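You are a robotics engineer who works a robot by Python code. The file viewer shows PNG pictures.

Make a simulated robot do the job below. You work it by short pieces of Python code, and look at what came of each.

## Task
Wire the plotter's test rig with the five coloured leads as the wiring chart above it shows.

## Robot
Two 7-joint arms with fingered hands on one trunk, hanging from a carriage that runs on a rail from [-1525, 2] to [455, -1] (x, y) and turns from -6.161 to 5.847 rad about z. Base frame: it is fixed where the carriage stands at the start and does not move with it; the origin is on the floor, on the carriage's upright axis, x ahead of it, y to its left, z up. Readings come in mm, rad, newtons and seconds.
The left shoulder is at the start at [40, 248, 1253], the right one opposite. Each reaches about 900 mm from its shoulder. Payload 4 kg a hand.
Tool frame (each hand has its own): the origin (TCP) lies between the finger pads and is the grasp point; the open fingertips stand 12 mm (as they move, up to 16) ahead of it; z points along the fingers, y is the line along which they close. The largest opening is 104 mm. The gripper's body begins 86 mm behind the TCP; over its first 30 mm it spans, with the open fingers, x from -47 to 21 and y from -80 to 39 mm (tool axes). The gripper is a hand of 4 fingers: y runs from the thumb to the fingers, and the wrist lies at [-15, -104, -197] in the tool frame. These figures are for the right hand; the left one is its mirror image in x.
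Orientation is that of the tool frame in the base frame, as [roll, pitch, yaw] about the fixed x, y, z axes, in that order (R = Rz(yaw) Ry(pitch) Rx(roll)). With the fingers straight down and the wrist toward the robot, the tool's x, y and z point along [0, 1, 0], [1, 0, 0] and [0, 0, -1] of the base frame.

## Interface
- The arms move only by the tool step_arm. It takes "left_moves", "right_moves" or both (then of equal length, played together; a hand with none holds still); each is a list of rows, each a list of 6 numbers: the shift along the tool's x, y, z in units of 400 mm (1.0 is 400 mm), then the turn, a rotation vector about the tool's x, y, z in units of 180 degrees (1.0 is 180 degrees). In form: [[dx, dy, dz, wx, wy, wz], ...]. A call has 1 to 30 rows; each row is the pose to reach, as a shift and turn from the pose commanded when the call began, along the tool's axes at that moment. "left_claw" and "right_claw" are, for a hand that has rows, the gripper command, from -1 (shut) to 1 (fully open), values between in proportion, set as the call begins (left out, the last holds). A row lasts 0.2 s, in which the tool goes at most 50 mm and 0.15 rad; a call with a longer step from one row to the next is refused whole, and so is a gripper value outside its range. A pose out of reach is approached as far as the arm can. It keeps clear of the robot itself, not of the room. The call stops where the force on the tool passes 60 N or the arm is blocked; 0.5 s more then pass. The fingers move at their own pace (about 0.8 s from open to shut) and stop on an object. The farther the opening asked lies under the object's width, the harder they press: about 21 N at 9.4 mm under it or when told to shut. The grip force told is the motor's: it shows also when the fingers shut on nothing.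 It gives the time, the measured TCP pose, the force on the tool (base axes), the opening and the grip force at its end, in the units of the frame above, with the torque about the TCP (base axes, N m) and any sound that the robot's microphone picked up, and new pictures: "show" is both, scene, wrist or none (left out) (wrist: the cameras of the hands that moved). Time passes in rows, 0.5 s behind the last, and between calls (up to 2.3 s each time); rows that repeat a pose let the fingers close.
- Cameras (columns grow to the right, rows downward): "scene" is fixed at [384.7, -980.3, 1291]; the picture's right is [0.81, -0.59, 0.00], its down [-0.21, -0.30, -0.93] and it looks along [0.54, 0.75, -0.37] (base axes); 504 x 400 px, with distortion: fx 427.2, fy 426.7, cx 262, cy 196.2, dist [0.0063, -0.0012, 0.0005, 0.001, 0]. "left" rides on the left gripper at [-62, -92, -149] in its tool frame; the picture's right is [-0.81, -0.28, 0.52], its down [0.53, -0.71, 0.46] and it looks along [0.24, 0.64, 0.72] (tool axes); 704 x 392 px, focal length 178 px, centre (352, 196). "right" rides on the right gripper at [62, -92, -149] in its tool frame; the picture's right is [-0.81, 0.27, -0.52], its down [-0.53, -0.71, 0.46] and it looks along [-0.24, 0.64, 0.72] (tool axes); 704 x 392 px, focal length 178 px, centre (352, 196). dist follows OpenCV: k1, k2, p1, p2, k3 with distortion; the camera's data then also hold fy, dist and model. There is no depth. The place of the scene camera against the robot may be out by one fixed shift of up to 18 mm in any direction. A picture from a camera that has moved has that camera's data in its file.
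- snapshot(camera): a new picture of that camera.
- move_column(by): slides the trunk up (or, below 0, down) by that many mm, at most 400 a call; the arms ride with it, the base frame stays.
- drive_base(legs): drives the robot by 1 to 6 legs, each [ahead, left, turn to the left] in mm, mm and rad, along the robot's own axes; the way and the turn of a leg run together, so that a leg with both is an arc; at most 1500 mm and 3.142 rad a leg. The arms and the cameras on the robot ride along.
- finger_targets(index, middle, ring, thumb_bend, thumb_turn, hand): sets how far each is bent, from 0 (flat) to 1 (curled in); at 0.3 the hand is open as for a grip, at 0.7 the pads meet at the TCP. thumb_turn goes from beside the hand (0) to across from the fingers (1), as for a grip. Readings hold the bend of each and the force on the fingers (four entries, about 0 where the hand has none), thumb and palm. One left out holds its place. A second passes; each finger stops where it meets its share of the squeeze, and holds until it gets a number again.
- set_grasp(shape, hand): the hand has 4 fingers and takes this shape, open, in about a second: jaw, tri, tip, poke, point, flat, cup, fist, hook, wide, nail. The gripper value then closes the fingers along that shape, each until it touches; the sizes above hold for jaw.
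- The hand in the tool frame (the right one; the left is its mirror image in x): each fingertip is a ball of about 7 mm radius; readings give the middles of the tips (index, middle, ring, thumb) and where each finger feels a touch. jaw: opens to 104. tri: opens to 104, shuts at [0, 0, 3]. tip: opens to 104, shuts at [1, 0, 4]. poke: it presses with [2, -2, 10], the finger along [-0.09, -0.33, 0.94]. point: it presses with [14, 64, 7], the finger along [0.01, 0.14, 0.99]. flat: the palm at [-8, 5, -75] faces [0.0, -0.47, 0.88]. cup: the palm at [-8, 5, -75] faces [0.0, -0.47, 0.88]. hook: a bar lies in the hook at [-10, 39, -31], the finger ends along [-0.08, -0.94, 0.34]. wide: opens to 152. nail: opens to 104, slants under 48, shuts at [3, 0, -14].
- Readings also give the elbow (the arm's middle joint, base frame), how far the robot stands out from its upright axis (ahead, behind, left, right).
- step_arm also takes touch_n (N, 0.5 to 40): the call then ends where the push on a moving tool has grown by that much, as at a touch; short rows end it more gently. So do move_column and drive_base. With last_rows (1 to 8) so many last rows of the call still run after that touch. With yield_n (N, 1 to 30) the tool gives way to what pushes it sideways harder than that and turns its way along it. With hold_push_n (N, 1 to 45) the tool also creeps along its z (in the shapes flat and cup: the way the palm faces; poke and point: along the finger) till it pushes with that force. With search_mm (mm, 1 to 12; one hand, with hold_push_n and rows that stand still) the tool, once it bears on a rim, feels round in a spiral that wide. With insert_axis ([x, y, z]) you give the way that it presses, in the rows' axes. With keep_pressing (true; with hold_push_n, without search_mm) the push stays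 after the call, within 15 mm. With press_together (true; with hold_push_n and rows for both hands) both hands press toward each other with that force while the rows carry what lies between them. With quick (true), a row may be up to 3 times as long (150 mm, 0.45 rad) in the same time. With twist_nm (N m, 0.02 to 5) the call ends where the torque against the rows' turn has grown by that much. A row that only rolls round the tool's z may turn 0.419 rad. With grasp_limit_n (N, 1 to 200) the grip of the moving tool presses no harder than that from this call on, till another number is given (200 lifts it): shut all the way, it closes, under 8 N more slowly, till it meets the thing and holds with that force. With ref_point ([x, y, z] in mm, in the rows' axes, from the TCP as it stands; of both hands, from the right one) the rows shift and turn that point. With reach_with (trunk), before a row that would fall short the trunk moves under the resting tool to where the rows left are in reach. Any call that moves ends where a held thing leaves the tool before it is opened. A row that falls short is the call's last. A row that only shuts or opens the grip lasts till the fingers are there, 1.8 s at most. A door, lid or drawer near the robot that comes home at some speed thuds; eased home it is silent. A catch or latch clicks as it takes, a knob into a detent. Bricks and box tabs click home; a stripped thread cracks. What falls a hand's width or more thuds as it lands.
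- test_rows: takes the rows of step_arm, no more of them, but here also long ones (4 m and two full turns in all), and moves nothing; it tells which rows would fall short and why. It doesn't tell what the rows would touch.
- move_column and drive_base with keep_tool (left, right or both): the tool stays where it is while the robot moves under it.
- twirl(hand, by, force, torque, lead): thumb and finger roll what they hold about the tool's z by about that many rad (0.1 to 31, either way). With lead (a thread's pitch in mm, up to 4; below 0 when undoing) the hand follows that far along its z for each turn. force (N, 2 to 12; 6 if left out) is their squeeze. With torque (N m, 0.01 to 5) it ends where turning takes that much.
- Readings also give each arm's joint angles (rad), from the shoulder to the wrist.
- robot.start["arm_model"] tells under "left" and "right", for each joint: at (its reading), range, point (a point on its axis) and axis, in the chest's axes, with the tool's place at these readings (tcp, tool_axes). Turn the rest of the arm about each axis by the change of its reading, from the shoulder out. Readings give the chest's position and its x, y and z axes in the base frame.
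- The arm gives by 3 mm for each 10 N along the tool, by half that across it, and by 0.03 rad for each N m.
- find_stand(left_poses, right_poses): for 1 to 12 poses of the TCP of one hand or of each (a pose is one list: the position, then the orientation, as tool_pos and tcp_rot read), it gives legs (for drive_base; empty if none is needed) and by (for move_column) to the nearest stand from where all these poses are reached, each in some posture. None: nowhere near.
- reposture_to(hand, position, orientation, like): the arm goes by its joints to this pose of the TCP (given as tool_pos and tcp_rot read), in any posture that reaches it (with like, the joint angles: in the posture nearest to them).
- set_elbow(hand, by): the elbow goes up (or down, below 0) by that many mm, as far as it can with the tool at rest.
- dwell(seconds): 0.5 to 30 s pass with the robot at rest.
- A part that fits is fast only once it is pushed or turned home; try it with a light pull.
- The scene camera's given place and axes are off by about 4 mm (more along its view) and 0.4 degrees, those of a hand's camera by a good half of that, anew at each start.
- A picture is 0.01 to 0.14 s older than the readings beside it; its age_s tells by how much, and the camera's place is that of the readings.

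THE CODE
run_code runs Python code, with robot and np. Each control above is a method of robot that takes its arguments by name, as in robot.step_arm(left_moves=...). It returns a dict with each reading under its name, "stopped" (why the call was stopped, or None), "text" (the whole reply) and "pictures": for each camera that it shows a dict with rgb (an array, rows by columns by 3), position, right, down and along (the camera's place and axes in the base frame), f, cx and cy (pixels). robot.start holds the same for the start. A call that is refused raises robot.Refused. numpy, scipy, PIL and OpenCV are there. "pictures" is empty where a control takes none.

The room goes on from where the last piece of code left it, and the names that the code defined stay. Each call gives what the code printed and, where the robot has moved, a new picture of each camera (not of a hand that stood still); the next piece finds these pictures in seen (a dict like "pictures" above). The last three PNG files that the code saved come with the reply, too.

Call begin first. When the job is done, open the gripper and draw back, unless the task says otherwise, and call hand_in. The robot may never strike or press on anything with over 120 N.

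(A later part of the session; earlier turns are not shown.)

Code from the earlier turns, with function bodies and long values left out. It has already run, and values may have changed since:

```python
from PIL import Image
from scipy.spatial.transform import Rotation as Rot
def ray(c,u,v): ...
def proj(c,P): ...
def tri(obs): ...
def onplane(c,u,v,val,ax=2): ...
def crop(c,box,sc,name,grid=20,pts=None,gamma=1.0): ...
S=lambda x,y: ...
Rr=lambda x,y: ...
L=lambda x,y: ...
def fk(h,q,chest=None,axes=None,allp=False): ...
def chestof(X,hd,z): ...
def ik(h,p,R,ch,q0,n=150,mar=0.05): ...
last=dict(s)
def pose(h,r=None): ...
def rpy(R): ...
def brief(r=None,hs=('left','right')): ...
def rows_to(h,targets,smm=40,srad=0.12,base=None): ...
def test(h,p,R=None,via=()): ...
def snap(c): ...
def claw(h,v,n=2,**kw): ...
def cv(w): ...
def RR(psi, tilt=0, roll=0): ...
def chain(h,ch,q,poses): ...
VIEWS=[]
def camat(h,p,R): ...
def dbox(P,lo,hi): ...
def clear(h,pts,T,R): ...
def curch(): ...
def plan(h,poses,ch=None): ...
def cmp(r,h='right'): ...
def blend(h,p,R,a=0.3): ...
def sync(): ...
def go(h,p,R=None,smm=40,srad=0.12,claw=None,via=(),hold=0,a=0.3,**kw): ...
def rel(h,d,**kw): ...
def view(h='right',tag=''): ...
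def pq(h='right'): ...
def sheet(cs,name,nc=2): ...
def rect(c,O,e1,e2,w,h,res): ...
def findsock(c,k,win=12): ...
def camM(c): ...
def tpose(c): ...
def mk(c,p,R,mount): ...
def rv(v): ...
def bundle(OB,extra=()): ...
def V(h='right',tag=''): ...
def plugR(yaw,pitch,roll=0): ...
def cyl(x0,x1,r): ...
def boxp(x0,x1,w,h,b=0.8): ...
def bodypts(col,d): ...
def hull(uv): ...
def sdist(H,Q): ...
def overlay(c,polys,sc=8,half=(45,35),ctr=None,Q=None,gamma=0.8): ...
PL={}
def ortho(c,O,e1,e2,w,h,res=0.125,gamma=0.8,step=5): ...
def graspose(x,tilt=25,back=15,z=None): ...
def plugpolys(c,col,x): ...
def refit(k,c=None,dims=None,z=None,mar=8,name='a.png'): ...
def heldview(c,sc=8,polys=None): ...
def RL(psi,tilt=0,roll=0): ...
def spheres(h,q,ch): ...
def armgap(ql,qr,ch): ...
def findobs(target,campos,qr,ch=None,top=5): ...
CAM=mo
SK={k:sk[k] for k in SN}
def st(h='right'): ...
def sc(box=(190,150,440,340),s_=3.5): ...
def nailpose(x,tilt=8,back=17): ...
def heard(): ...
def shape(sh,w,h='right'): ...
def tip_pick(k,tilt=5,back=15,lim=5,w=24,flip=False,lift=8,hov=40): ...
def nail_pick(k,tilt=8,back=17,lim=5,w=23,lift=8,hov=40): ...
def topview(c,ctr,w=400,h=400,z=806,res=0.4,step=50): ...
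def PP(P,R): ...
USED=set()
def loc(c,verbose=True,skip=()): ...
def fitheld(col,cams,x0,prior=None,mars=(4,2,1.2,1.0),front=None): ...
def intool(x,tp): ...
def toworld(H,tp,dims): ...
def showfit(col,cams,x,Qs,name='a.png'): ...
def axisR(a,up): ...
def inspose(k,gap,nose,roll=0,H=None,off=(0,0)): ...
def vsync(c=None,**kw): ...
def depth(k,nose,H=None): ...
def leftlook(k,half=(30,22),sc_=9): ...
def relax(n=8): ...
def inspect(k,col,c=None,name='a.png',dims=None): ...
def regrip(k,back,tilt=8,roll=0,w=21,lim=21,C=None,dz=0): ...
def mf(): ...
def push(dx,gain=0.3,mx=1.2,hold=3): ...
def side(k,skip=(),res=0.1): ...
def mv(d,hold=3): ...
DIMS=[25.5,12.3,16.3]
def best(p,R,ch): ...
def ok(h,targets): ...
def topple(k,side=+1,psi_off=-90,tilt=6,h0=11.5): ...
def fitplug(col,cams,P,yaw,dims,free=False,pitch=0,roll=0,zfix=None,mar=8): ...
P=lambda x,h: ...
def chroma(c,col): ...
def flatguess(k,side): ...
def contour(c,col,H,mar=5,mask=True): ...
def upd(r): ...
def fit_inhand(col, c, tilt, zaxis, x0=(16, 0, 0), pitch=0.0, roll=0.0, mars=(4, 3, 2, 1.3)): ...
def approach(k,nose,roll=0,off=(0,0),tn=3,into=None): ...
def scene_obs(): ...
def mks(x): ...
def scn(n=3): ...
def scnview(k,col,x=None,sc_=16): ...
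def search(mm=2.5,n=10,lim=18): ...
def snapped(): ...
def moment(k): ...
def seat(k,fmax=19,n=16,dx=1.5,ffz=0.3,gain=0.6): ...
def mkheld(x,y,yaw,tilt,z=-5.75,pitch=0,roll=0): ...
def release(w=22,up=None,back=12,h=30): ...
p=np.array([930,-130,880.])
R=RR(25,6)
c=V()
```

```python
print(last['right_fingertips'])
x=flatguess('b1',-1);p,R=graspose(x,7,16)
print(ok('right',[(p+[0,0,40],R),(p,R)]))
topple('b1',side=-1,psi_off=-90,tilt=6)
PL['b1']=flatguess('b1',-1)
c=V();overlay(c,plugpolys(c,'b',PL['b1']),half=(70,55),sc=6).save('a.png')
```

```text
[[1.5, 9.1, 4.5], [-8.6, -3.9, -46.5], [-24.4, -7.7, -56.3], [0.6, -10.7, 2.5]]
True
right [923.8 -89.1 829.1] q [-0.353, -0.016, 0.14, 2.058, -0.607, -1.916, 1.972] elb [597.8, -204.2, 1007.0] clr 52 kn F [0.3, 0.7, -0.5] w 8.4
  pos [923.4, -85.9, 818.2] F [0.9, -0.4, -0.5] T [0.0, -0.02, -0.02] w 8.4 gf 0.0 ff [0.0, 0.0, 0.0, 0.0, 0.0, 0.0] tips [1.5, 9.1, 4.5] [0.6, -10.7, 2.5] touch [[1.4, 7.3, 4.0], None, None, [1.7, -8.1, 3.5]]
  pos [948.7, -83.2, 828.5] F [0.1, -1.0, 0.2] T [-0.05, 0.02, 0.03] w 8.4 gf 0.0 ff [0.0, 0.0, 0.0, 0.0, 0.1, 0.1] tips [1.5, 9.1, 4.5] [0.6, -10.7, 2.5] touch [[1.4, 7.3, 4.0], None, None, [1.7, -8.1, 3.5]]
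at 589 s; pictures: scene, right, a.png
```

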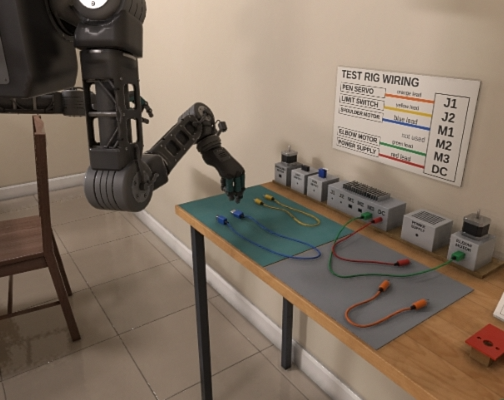

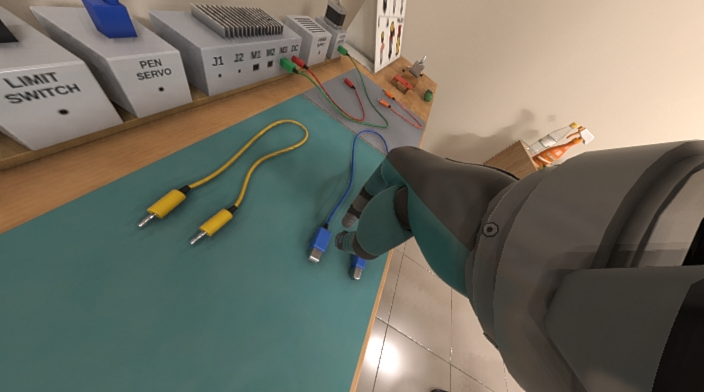

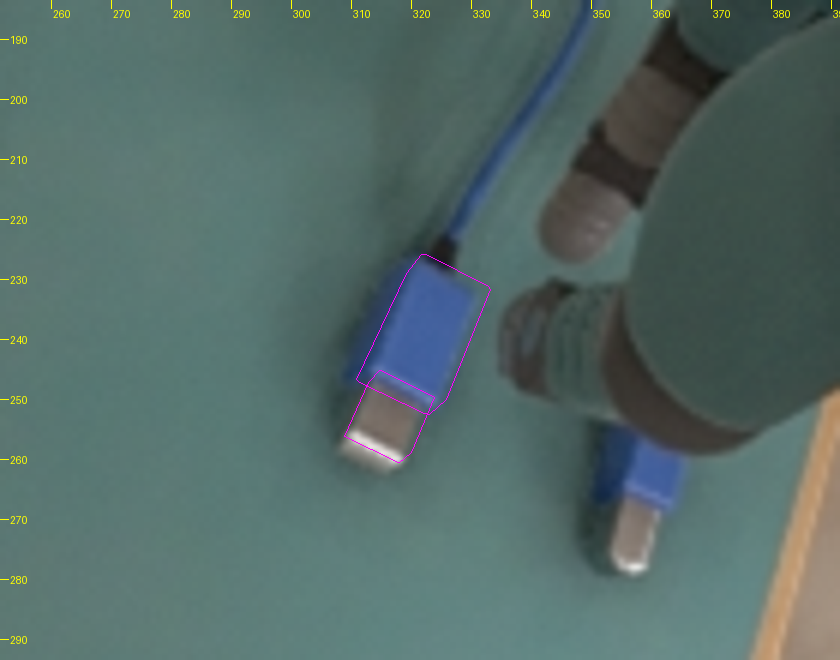

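```python
refit('b1',c,name=None)
p,R=graspose(PL['b1'],7,16)
go('right',p+[0,0,35],R,smm=30,srad=0.15,claw=cv(26),hold=1);pq()
c=V();x=refit('b1',c,name='b.png',mar=6)
c0=tip_pick('b1',tilt=7,back=16,lim=6,w=26,lift=0,hov=20)
rel('right',(0,0,12),smm=4)
upd(robot.step_arm(right_moves=[[0]*6]*2,right_claw=-1,grasp_limit_n=11));st()
c=V();HELD,im,v=fit_inhand('b',c,7,-5.75);sheet([heldview(c0),im],'a.png')
```

```text
b1 [954.3 -72.7 808.6 101.8   0.    0.   25.5  16.3  12.3] 0.95 moved [ 1.2 -0.1 -0.1  4.3]
right [958.2 -86.9 850.5] q [-0.972, 0.724, 0.276, 2.251, 0.099, -0.838, 1.182] elb [691.0, -429.6, 1165.8] clr 73 kn F [0.0, -0.1, -0.1] w 27.1
b1 [954.2 -70.8 808.6  98.4   0.    0.   25.5  16.3  12.3] 0.38 moved [-0.1  1.9  0.  -3.4]
right [956.  -84.5 823. ] q [-0.89, 0.668, 0.19, 2.183, 0.019, -0.859, 1.215] elb [678.9, -413.8, 1138.5] clr 43 kn F [0.5, -0.7, -0.5] w 27.1
STOP stopped in row 8 (right hand): the force on the tool changed by as much as was asked; the commanded pose now lies on the row's line, as far along as the tool got
  pos [958.5, -87.1, 813.7] F [0.7, 1.1, 3.5] T [0.05, 0.0, -0.02] w 14.4 gf 5.6 ff [8.2, 0.0, 0.0, 0.1, 7.7, 0.1] tips [1.0, 13.0, 4.6] [-0.5, -14.3, 3.6] touch [[1.1, 10.4, 6.6], None, None, [-0.2, -11.1, 5.2]]
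  pos [958.4, -86.4, 823.5] F [-0.5, -0.4, -0.8] T [0.0, 0.02, -0.01] w 14.1 gf 11.4 ff [9.4, 0.0, 0.0, 0.1, 9.5, 0.0] tips [1.0, 13.0, 4.6] [-0.7, -14.2, 1.6] touch [[0.8, 7.8, 3.8], None, None, [0.4, -8.9, 2.9]]
  in hand [16.7  1.4 -5.8  5.8  0.   0. ] mid y 0.6 axis y at pinch -0.3
at 598 s; pictures: scene, right, b.png, a.png
```

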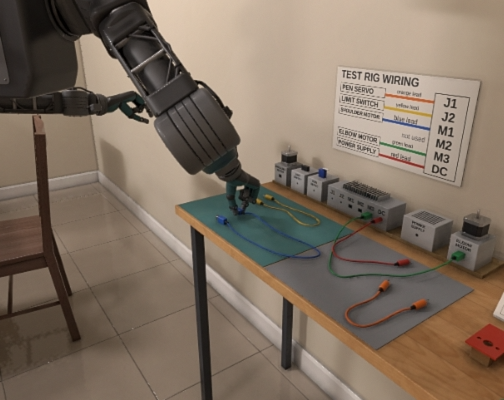

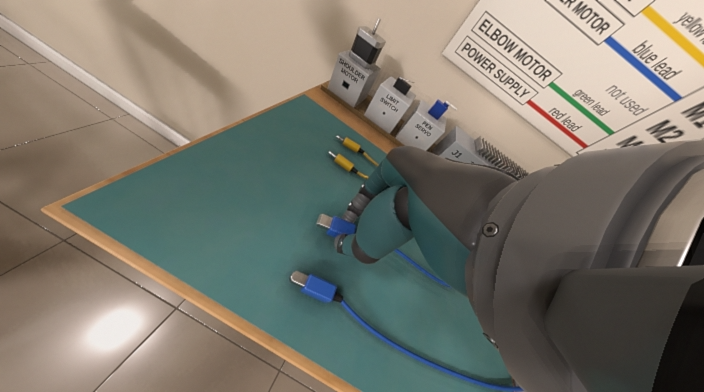

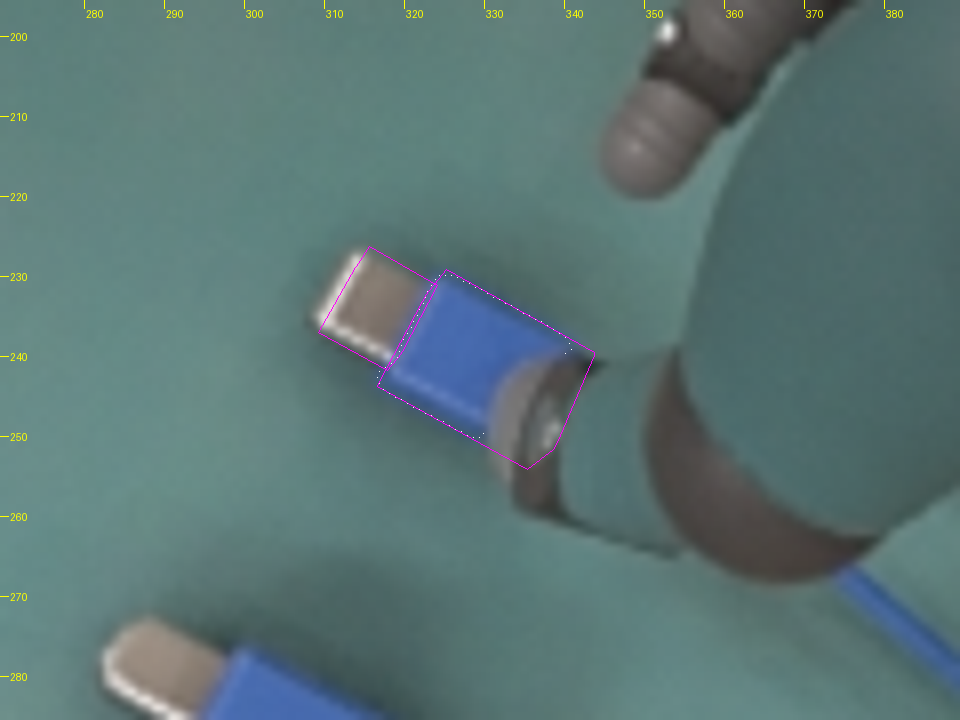

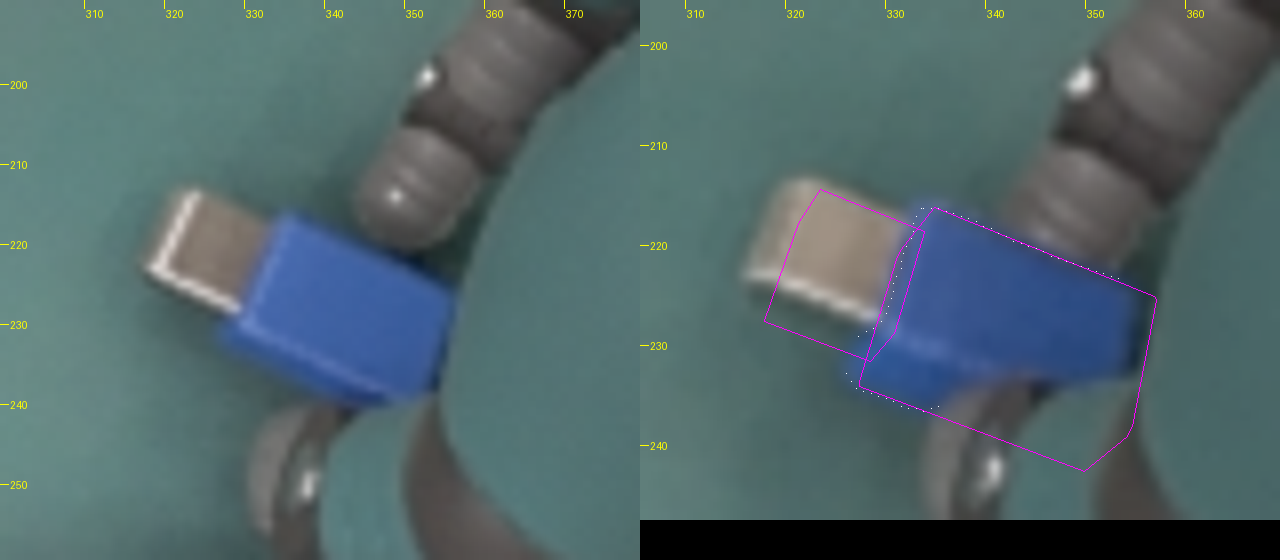

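```python
c=V();st()
overlay(c,[],ctr=(338,224),sc=18,half=(28,20)).save('a.png')
s=scn();P=pose('right')[0]
overlay(s,[],ctr=proj(s,P),sc=18,half=(26,20)).save('b.png')
```

```text
pos [958.4, -86.4, 823.5] F [-0.5, -0.4, -0.8] T [0.0, 0.02, -0.01] w 14.1 gf 11.4 ff [9.4, 0.0, 0.0, 0.1, 9.5, 0.0] tips [1.0, 13.0, 4.6] [-0.7, -14.2, 1.6] touch [[0.8, 7.8, 3.8], None, None, [0.4, -8.9, 2.9]]
at 598 s; pictures: a.png, b.png
```

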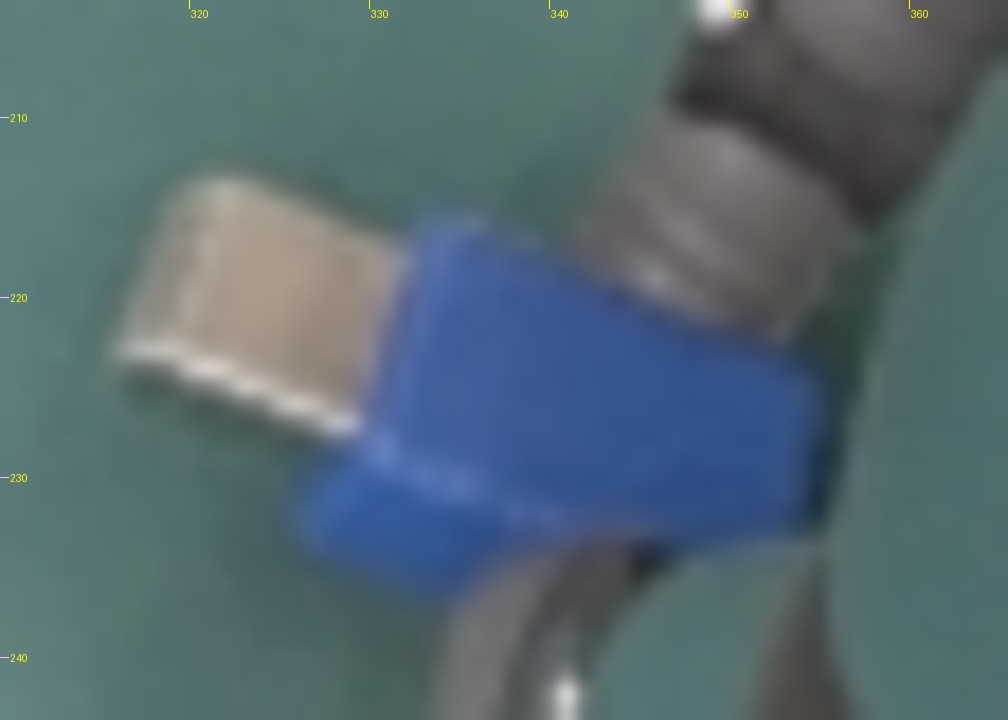

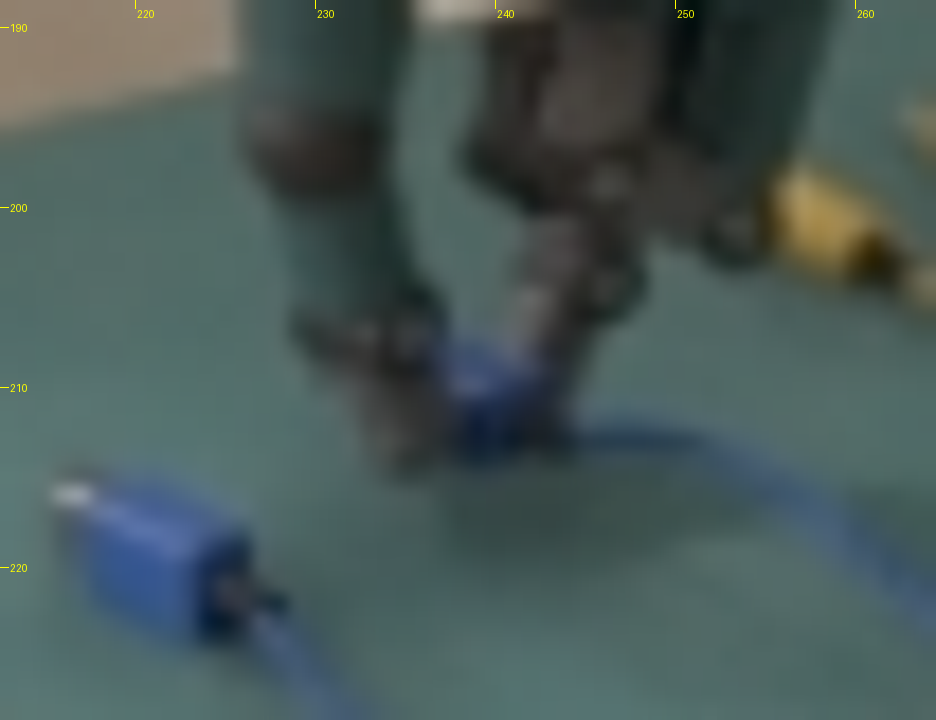

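```python
import cv2
from scipy.ndimage import gaussian_filter
def faces_flat(L=25.0,W=16.,H=12.,nw=12.,nh=7.,nl=12.,tl=2.5,tp=1.5):
    def box(x0,x1,w0,h0,w1,h1):
        a=lambda sy,sz:[x0,sy*w0/2,sz*h0/2];b=lambda sy,sz:[x1,sy*w1/2,sz*h1/2]
        return [np.array(f,float) for f in ([a(1,1),a(-1,1),b(-1,1),b(1,1)],[a(1,-1),a(1,1),b(1,1),b(1,-1)],[a(-1,1),a(-1,-1),b(-1,-1),b(-1,1)],[b(1,1),b(-1,1),b(-1,-1),b(1,-1)])]
    return box(-L,0,W,H,W,H)+box(0,nl,nw,nh,nw,nh)+box(nl,nl+tl,nw,nh,nw-2*tp,nh-2*tp)
def render(cam,x,F,box,ss=6,sig=0.75):
    R_=plugR(*x[3:6]);h=(box[3]-box[1]);w=box[2]-box[0];lab=np.zeros((h*ss,w*ss),np.uint8)
    for i,f in enumerate(F):
        P=f@R_.T+x[:3];n=np.cross(P[1]-P[0],P[2]-P[1])
        if n@(np.array(cam['position'])-P[0])<=0: continue
        uv=(proj(cam,P)-box[:2]+0.5)*ss-0.5
        cv2.fillConvexPoly(lab,np.round(uv*16).astype(np.int32),i+1,lineType=8,shift=4)
    return np.stack([gaussian_filter((lab==i).astype(np.float32),sig*ss).reshape(h,ss,w,ss).mean((1,3)) for i in range(len(F)+1)],-1)
def rfit(cam,x0,F,keepfn,free=(0,1,3,4,5),prior=None,sig=0.75,zlink=None):
    allp=np.vstack(F)@plugR(*x0[3:6]).T+x0[:3];Hh=hull(proj(cam,allp))
    box=np.r_[Hh.min(0)-6,Hh.max(0)+7].astype(int)
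    img=cam['rgb'][box[1]:box[3],box[0]:box[2]].astype(float)
    yy,xx=np.mgrid[box[1]:box[3],box[0]:box[2]];Q=np.c_[xx.ravel(),yy.ravel()].astype(float)
    m=(sdist(Hh,Q)<4)&keepfn(Q);I=img.reshape(-1,3)[m];u=(Q[m]-Q[m].mean(0))/20
    def full(v):
        x=x0.copy();x[list(free)]=v
        if zlink is not None: x[2]=zlink(x)
        return x
    def res(v,show=False):
        A0=render(cam,full(v),F,box,sig=sig).reshape(-1,len(F)+1)[m]
        A=np.c_[A0,A0[:,:1]*u,A0[:,1:2]*u];co=np.linalg.solve(A.T@A+1e-3*np.eye(A.shape[1]),A.T@I)
        if show:
            o=np.zeros((len(Q),3));o[m]=A@co;o2=np.zeros((len(Q),3));o2[m]=I
            return np.hstack([o2.reshape(img.shape),o.reshape(img.shape)]).clip(0,255).astype(np.uint8)
        return (A@co-I).ravel()/6
    v=x0[list(free)].copy();stp=np.array([0.3,0.3,0.3,1.2,1.5,1.5])[list(free)]
    for it in range(14):
        r=res(v);w=1/np.sqrt(1+r**2/4);J=np.stack([(res(v+e*s_)-res(v-e*s_))/(2*s_) for e,s_ in zip(np.eye(len(v)),stp)],1)
        d=np.linalg.lstsq(J*w[:,None],-r*w,rcond=None)[0];v=v+np.clip(d,-4*stp,4*stp)
        if np.abs(d/stp).max()<0.05: break
    r=res(v);return full(v),float(np.sqrt(np.mean(r**2))*6),Image.fromarray(res(v,True)).resize((img.shape[1]*2*9,img.shape[0]*9),Image.BICUBIC)
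def rheld(c,tilt,x0=(16.5,0.5,-5.75,0,0,0),zax=-5.75,free=(0,1,3,4,5),F=None):
    Rl=RR(0,tilt);cam=mk(c,np.zeros(3),Rl,CAM['right']);F=F or faces_flat()
    T=Rl@c['tips'][3];I=Rl@c['tips'][0];S=Rot.random(80,random_state=0).apply([0,0,1.])
    Ht=hull(proj(cam,np.vstack([S*11.5+T+o for o in ([0,0,0],[0,10,10])])));Hi=hull(proj(cam,np.vstack([S*9.5+I+o for o in ([0,0,0],[0,-5,12])])))
    x0=np.array(x0,float)
    Hb=hull(proj(cam,boxp(-21,-3,11,0.1)@plugR(*x0[3:6]).T+x0[:3]+[0,0,6]))
    keep=lambda Q:(sdist(Ht,Q)>0)&((sdist(Hi,Q)>0)|(sdist(Hb,Q)<0))&(Q[:,0]<351)
    x,e,im=rfit(cam,x0,F,keep,free=free,zlink=(lambda x:zax+x[0]*np.tan(np.radians(x[4]))) if 2 not in free else None)
    print('  rheld',x.round(1),'rms',round(e,1),'y at pinch',round(x[1]-x[0]*np.tan(np.radians(x[3])),1),'mid',round(-(c['tips'][0][1]+c['tips'][3][1])/2,1))
    return x,im
xa,ia=rheld(c0,7,zax=-5.0);xb,ib=rheld(c,7)
xb2,ib2=rheld(c,7,x0=(16.5,0.5,-5.75,0,8,12))
sheet([ia,ib,ib2],'a.png',nc=1)
```

```text
rheld [ 16.1   0.6  -5.6  -0.7  -2.1 -18.4] rms 12.2 y at pinch 0.8 mid 0.7
  rheld [18.8  0.7 -6.3  3.2 -1.8 -8. ] rms 8.9 y at pinch -0.3 mid 0.6
  rheld [17.9 -0.2 -6.4 -3.1 -2.2 31.9] rms 11.0 y at pinch 0.8 mid 0.6
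at 598 s; pictures: a.png
```

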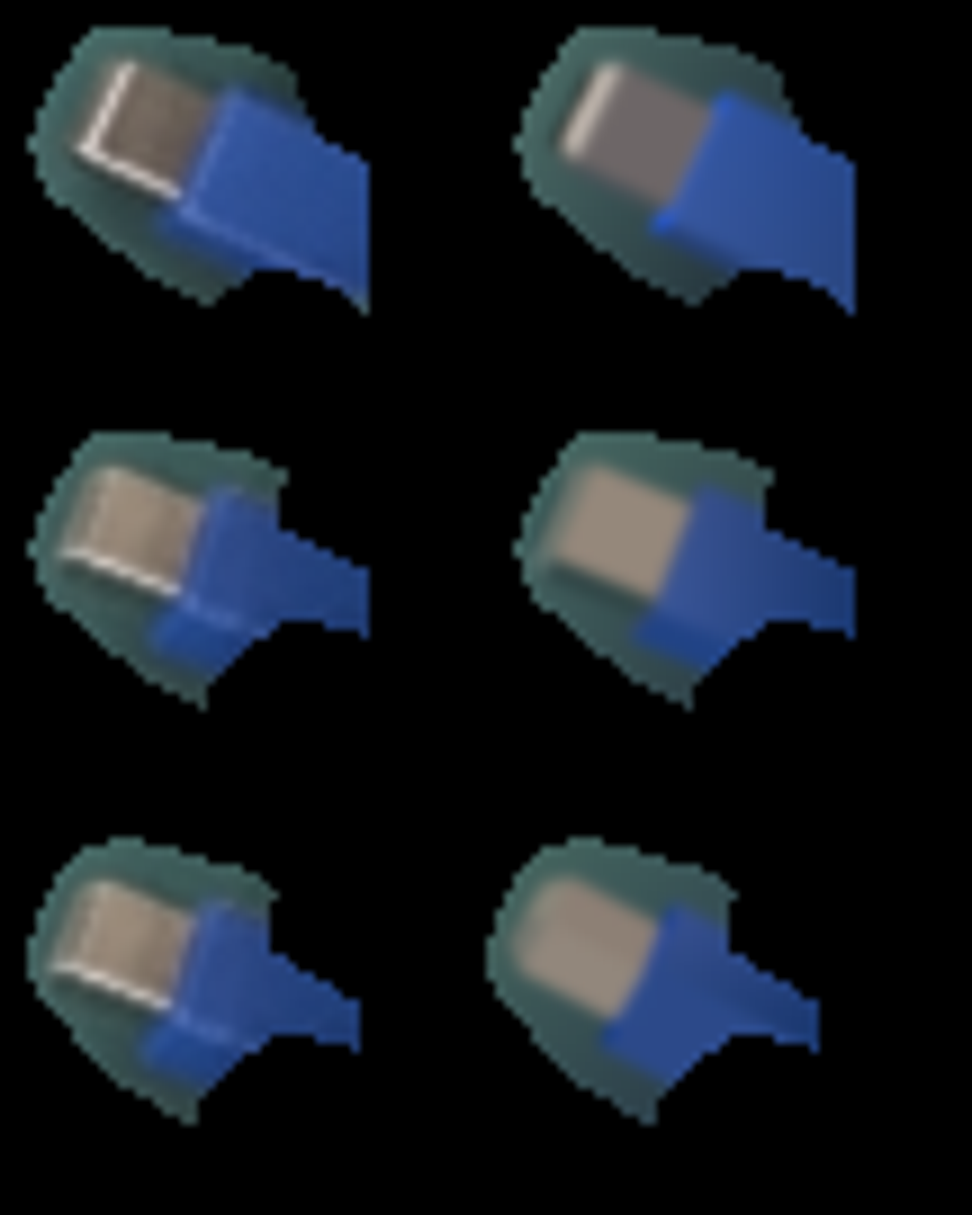

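```python
cur=c
idx=[]
for i,v_ in enumerate(VIEWS):
    if 'tp' in v_ and 'tips' in v_:
        w=v_['tips'][0][1]-v_['tips'][3][1]
        if 26<w<28.5: idx.append(i);print(i,v_['tp'][0].round(0),round(w,1),v_['tips'][0],v_['tips'][3])
```

```text
31 [1030. -441.  875.] 28.2 [-0.3 14.1  4.8] [  0.5 -14.1   3.4]
95 [1116. -576.  819.] 27.4 [ 0.6 14.8  4.2] [  0.2 -12.6   2.5]
103 [1106. -578.  814.] 26.9 [ 1.3 12.4  2.9] [ -0.1 -14.5   2.9]
104 [1106. -578.  825.] 26.2 [ 1.7 12.1  3.1] [ -0.3 -14.1   2.7]
105 [1117. -578.  841.] 27.3 [ 1.7 13.2  3.8] [ -0.3 -14.1   2.7]
106 [1164. -577.  842.] 27.3 [ 1.7 13.2  3.8] [ -0.3 -14.1   2.7]
117 [1033. -130.  815.] 27.8 [ 1.2 11.5  3.7] [  0.7 -16.3   2.8]
118 [1110. -330.  841.] 26.1 [ 0.8 12.4  5. ] [  0.3 -13.7   3.4]
119 [1125. -329.  843.] 26.4 [ 0.8 12.4  5. ] [  1.3 -14.    3.2]
120 [1163. -329.  842.] 26.3 [ 0.8 11.9  4.2] [  1.9 -14.4   3.2]
121 [1171. -330.  841.] 26.7 [ 0.8 11.9  4.2] [  0.4 -14.8   3.3]
129 [958. -86. 825.] 27.2 [ 1.  13.   4.6] [ -0.7 -14.2   1.6]
130 [958. -86. 825.] 27.2 [ 1.  13.   4.6] [ -0.7 -14.2   1.6]
at 598 s; pictures: none, as the robot has not moved
```

```python
def wire(c,x,tilt,sc_=12):
    Rl=RR(0,tilt);cam=mk(c,np.zeros(3),Rl,CAM['right']);R_=plugR(*x[3:6]);ps=[]
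    for f in faces_flat():
        P=f@R_.T+x[:3];n=np.cross(P[1]-P[0],P[2]-P[1])
        if n@(np.array(cam['position'])-P[0])>0: ps.append(proj(cam,P))
    return overlay(cam,ps,ctr=(338,224),sc=sc_,half=(26,19))
ims=[overlay(VIEWS[i],[],ctr=(338,224),sc=12,half=(26,19)) for i in (105,119,130)]
for i,t,col in ((105,6,'g'),(119,7,'g'),(130,7,'b')):
    x,im=rheld(VIEWS[i],t,free=(0,1,3));ims.append(wire(VIEWS[i],x,t))
sheet(ims,'a.png',nc=3)
```

```text
rheld [18.   0.5 -5.8  0.   0.   0. ] rms 7.0 y at pinch 0.5 mid 0.5
  rheld [17.9  0.8 -5.8 -0.3  0.   0. ] rms 8.2 y at pinch 0.9 mid 0.8
  rheld [19.   1.5 -5.8  5.2  0.   0. ] rms 9.6 y at pinch -0.2 mid 0.6
at 598 s; pictures: a.png
```

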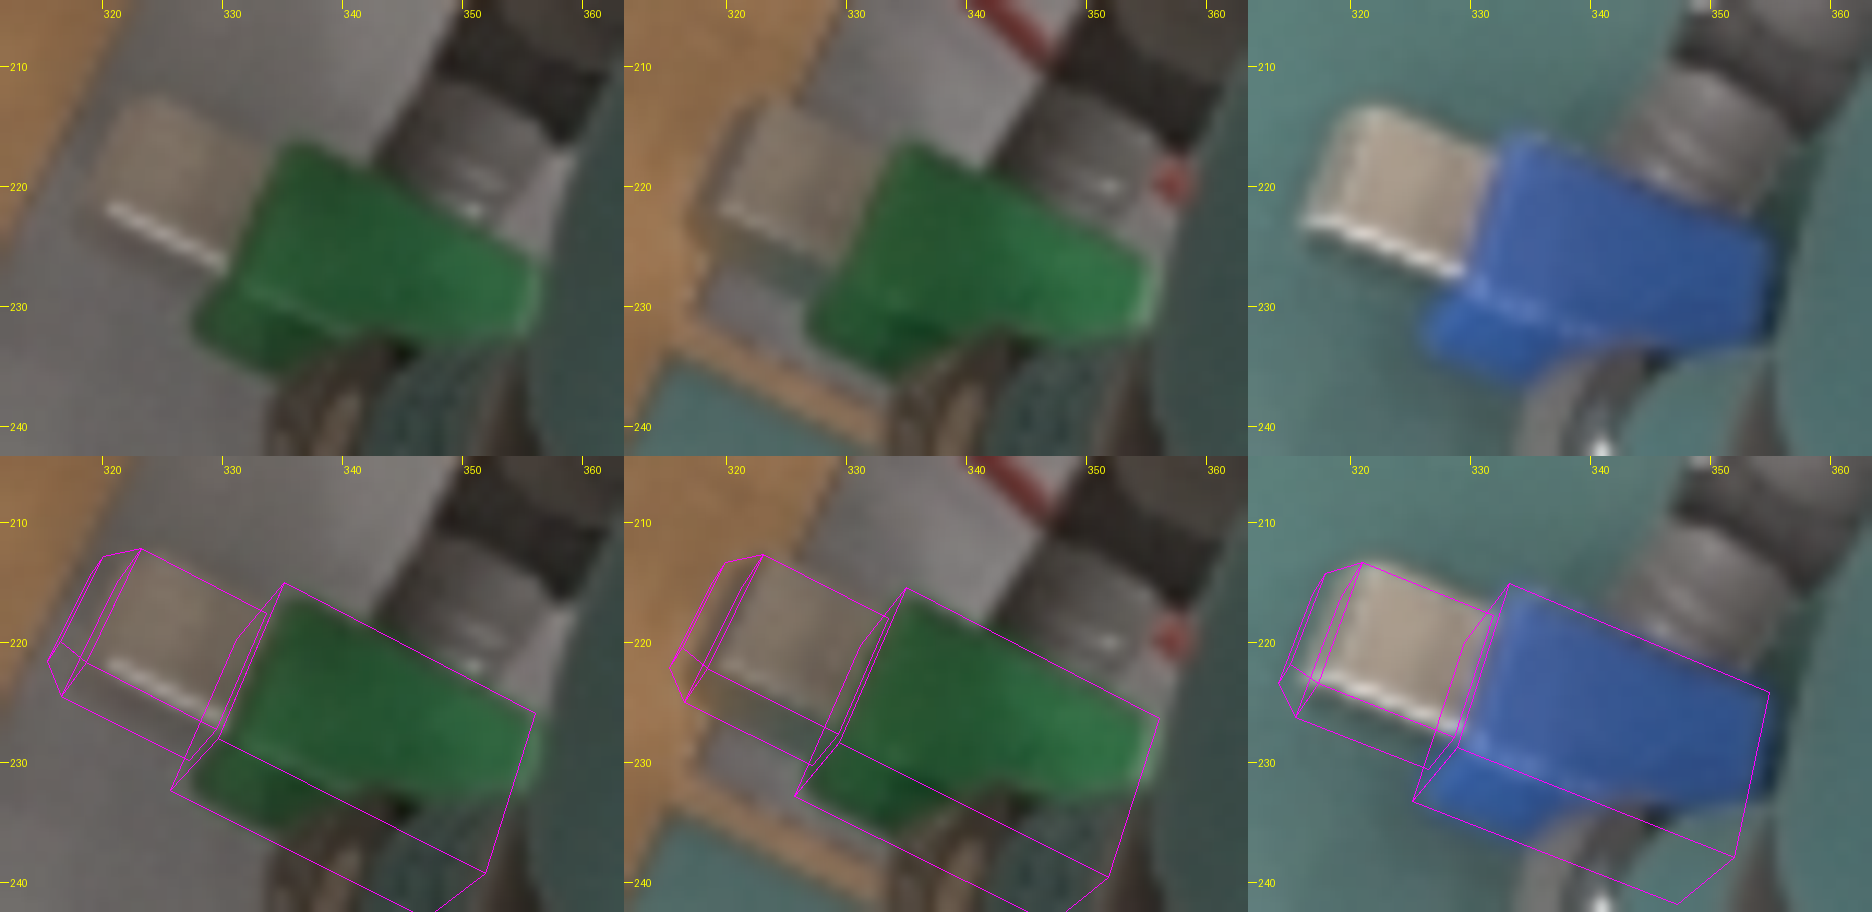

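```python
HELD=mkheld(17.8,1.4,4,7)
tp=inspose('M1',55,14.5)
via=[(np.array([975,-90,860.]),RR(90,7)),(np.array([1045,-130,868.]),RR(52,7)),(np.array([1090,-205,865.]),RR(18,7)),(tp[0]+[0,0,14],tp[1])]
assert ok('right',via+[tp,inspose('M1',-14,14.5)])
go('right',*tp,via=via,smm=16,srad=0.1,hold=1);st();heard()
c=vsync()
x,im=rheld(c,7,free=(0,1,3),x0=(18,1,-5.75,3,0,0));H_,im2,v=fit_inhand('b',c,7,-5.75)
sheet([wire(c,x,7),overlay(c,[],ctr=(338,224),sc=12,half=(26,19))],'a.png');sc().save('b.png')
```

```text
pos [1107.7, -259.5, 841.1] F [0.8, -0.9, -0.6] T [0.01, 0.02, -0.01] w 12.2 gf 10.7 ff [9.7, 0.0, 0.0, 0.1, 9.7, 0.0] tips [2.1, 13.4, 3.9] [1.8, -13.7, 2.9] touch [[2.3, 9.0, 3.8], None, None, [1.7, -8.0, 2.0]]
loc right ['J1', 'J2', 'M1'] [ 0.43  0.37 -0.32  0.25  0.11 -0.9 ] res 0.06
  vis-cmd [-1.06  0.37 -0.82] [-0.4 -0.6 -2. ]
  rheld [20.1 -0.5 -5.8 -0.6  0.   0. ] rms 5.6 y at pinch -0.3 mid 0.1
  in hand [18.4 -0.9 -5.8 -2.2  0.   0. ] mid y 0.1 axis y at pinch -0.2
at 603 s; pictures: scene, right, a.png, b.png
```

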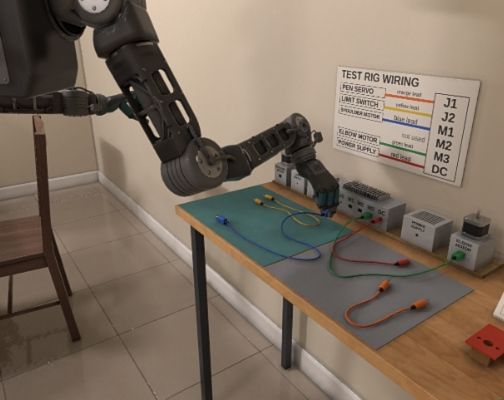

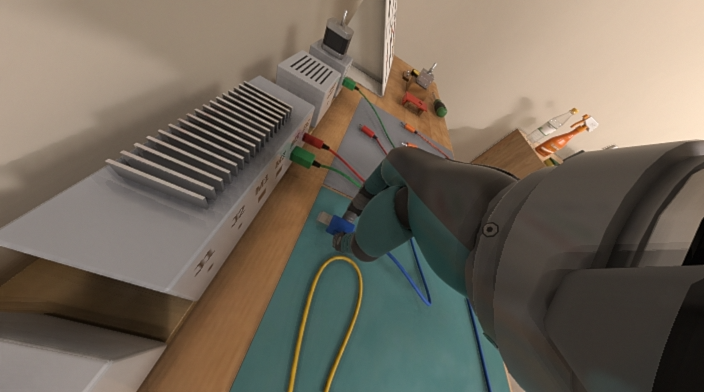

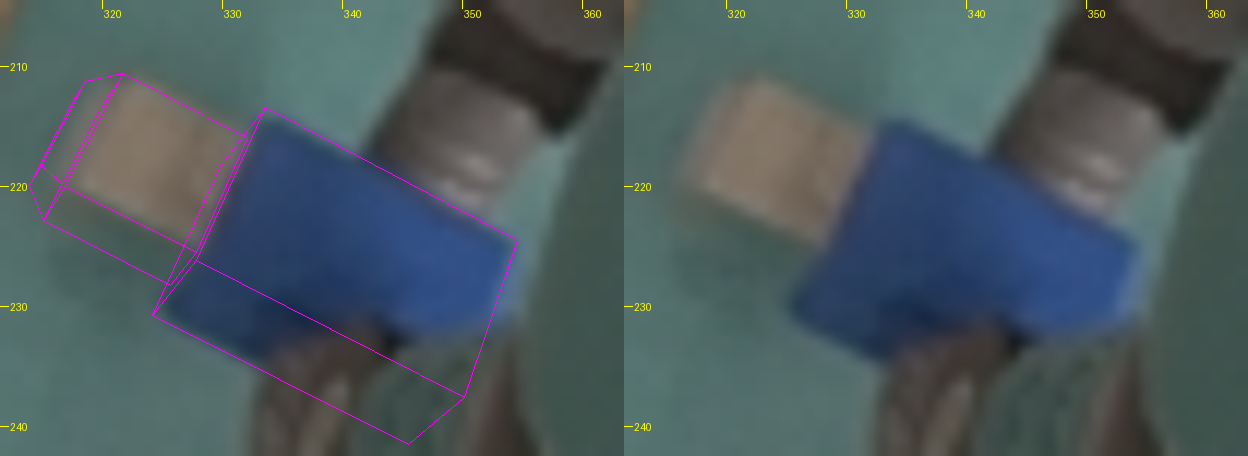

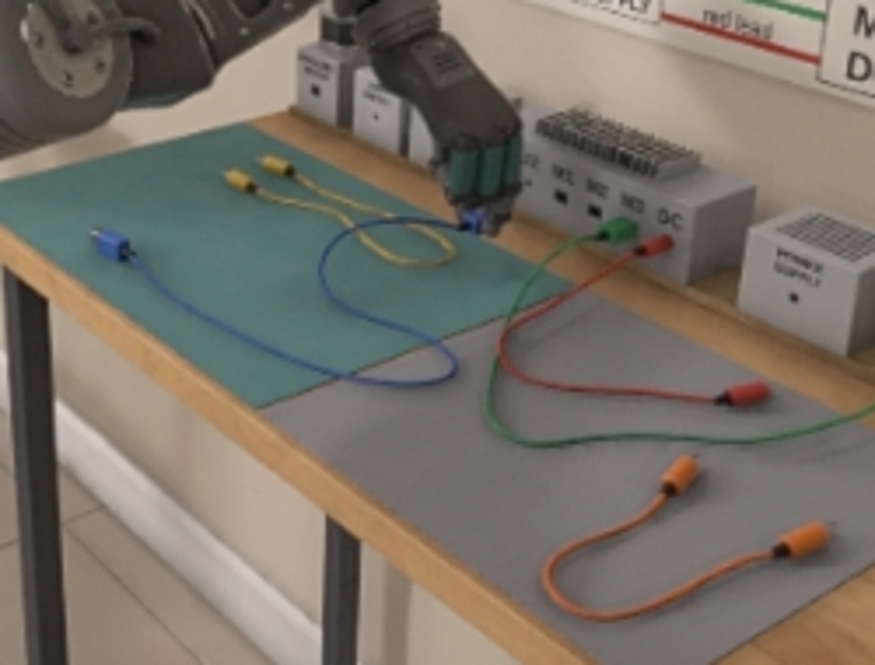

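```python
HELD=mkheld(19.0,-0.5,-0.7,7)
approach('M1',14.5,off=(-0.6,0))
```

```text
tip rel socket [-2.2 -0.3  2.7]
STOP stopped in row 12 (right hand): the force on the tool changed by as much as was asked; the commanded pose now lies on the row's line, as far along as the tool got
  pos [1169.5, -259.0, 842.8] F [-0.8, 0.1, 1.1] T [-0.01, 0.01, -0.02] w 12.1 gf 10.6 ff [9.8, 0.1, 0.0, 0.0, 9.5, 0.1] tips [2.1, 13.4, 3.9] [1.1, -13.4, 3.2] touch [[2.5, 8.3, 4.1], None, None, [0.8, -8.1, 3.2]]
  tip rel socket [6.2 0.3 0.8]
at 608 s; pictures: scene, right, a.png
```

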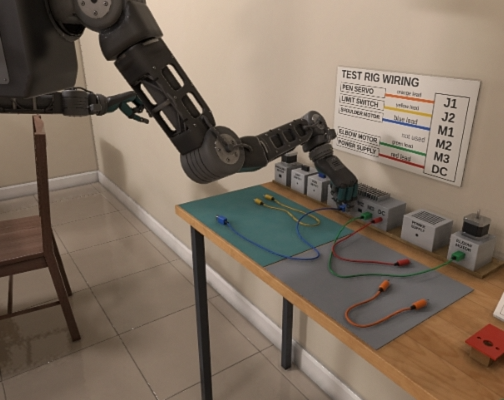

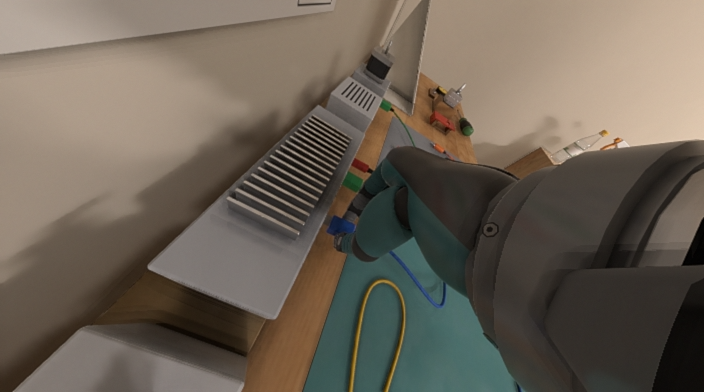

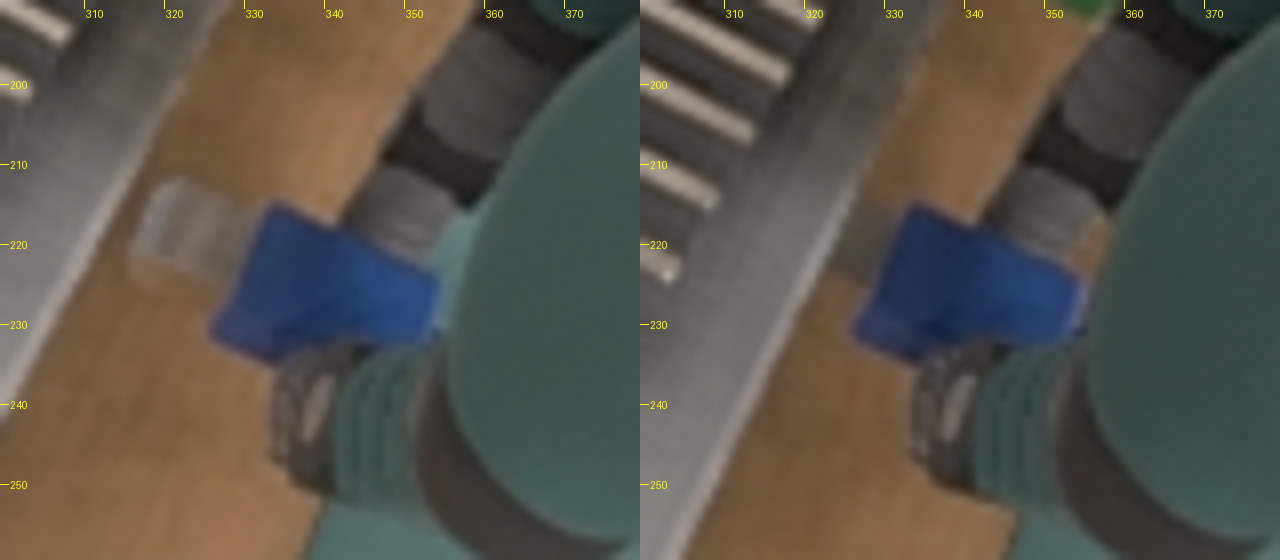

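```python
upd(robot.step_arm(right_moves=[[0]*6]*3))
s_=seat('M1',fmax=14);print(s_);depth('M1',14.5)
heldview(V()).save('a.png')
```

```text
M [13. 22.]  d [ 1.5 -0.2  0.1] F [-2.6   0.49  0.35] T [0.0, 0.0, 0.0] pinch [1171.1 -258.   839.1] gf 20.8 
 M [ -5. -14.]  d [ 1.5  0.1 -0. ] F [-3.37  0.23  0.63] T [0.04, 0.03, 0.04] pinch [1173.  -259.4  837.6] gf 20.8 
 M [33. 31.]  d [ 1.5 -0.3  0.6] F [-3.03  0.23  0.07] T [-0.02, -0.03, 0.02] pinch [1174.  -259.2  838.8] gf 21.3 
 M [-46.  12.]  d [ 1.5 -0.1 -0.1] F [-4.39 -0.43  0.53] T [0.01, 0.02, -0.02] pinch [1174.1 -259.7  838.2] gf 21.2 
 M [  9. -11.]  d [1.5 0.1 0.4] F [-4.92 -0.88  0.2 ] T [0.0, 0.02, 0.01] pinch [1175.7 -261.6  836.9] gf 20.9 
 M [ 3. 20.]  d [ 1.5 -0.2  0.3] F [-7.54 -0.38  0.88] T [0.02, 0.03, 0.03] pinch [1175.6 -260.9  837.7] gf 21.2 
 M [13. 25.]  d [ 1.5 -0.3  0.4] F [-9.39 -0.09  0.81] T [0.0, 0.0, 0.0] pinch [1175.8 -261.7  837.8] gf 21.0 
 M [-30. -23.]  d [ 1.5  0.2 -0. ] F [-10.2   -0.81   0.74] T [0.0, 0.04, -0.01] pinch [1176.2 -261.4  837.8] gf 21.1 
 M [  4. -13.]  d [1.5 0.1 0.3] F [-13.61   0.1    0.94] T [-0.03, 0.02, -0.06] pinch [1178.  -261.7  837.2] gf 21.3 
 M [-18. -99.]  d [1.5 1.  0.1] F [-10.02  -0.12   0.47] T [0.01, 0.04, 0.03] pinch [1181.6 -259.4  838.8] gf 21.0 
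  !! heard: snap
True
  tip rel socket [16.3 -0.3 -0.2]
at 621 s; pictures: scene, right, a.png
```

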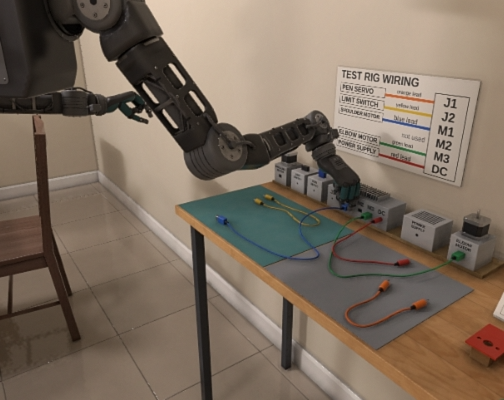

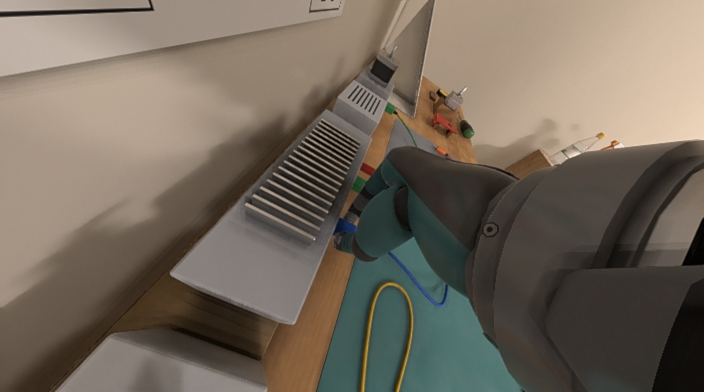

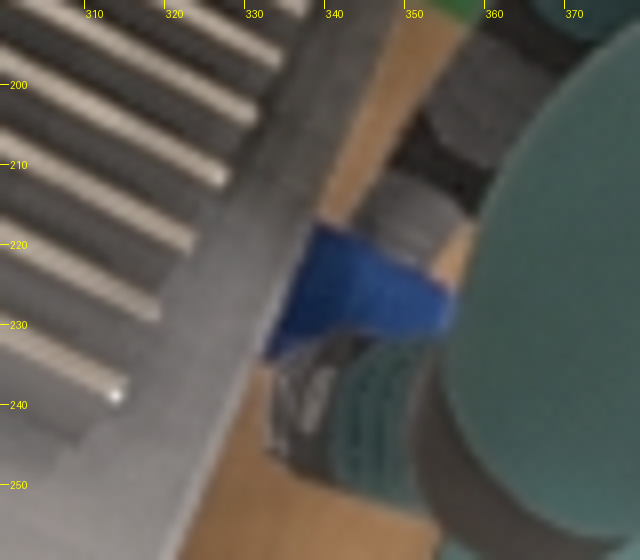

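```python
mv((1.5,0,0.3));release(w=24)
go('right',(1125,SK['M1'][1]-14,885),RR(0,8),smm=15,hold=1);USED.add('M1')
inspect('M1','b')
p=np.array([930,-130,880.]);R=RR(25,6)
go('right',p,R,via=[(np.array([1050,-220,920.]),RR(10,6))],smm=30,hold=1,claw=cv(7));pq();c=vsync()
refit('b2',c,dims=DIMS,z=810.6,name='b.png');sc().save('c.png')
```

```text
d [1.5 0.  0.3] F [-11.46   0.    -0.3 ] T [0.02, 0.04, 0.05] pinch [1181.8 -259.1  838.4] gf 21.5 
  d [-4.   0.  -1.3] F [-4.8  -0.16 -1.94] T [0.0, 0.02, 0.0] pinch [1181.5 -259.1  839. ] gf 20.5 
  d [-2.4 -0.1 -1.5] F [-1.5  -0.09 -0.04] T [-0.01, -0.02, 0.05] pinch [1180.5 -258.4  836.4] gf 21.0 
  pos [1178.7, -259.1, 839.6] F [0.2, 0.0, -0.3] T [0.0, 0.03, 0.0] w 23.6 gf 0.0 ff [0.0, 0.1, 0.0, 0.1, 0.0, 0.1] tips [-0.4, 19.6, 4.0] [-0.9, -21.4, 3.0] touch [[1.3, 9.1, 4.0], None, None, [1.8, -8.2, 2.9]]
loc right [] [0. 0. 0. 0. 0. 0.] res None
right [ 930.8 -130.4  882. ] q [-0.572, 0.253, 0.161, 2.313, -0.356, -1.883, 1.854] elb [617.4, -309.3, 1042.4] clr 104 kn F [-0.6, -0.6, 0.4] w 8.2
loc right ['LS', 'PS', 'J1', 'J2', 'M2'] [-0.45 -0.32  0.18  0.06 -0.14 -1.38] res 0.06
  vis-cmd [-0.82 -0.96  0.62] [ 1.4 -0.2 -3.2]
b2 [898.5 -79.2 810.6  97.9   0.    0.   25.5  12.3  16.3] 0.53 moved [-0.4 -0.2  0.   1.2]
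at 631 s; pictures: scene, right, a.png, b.png, c.png
```

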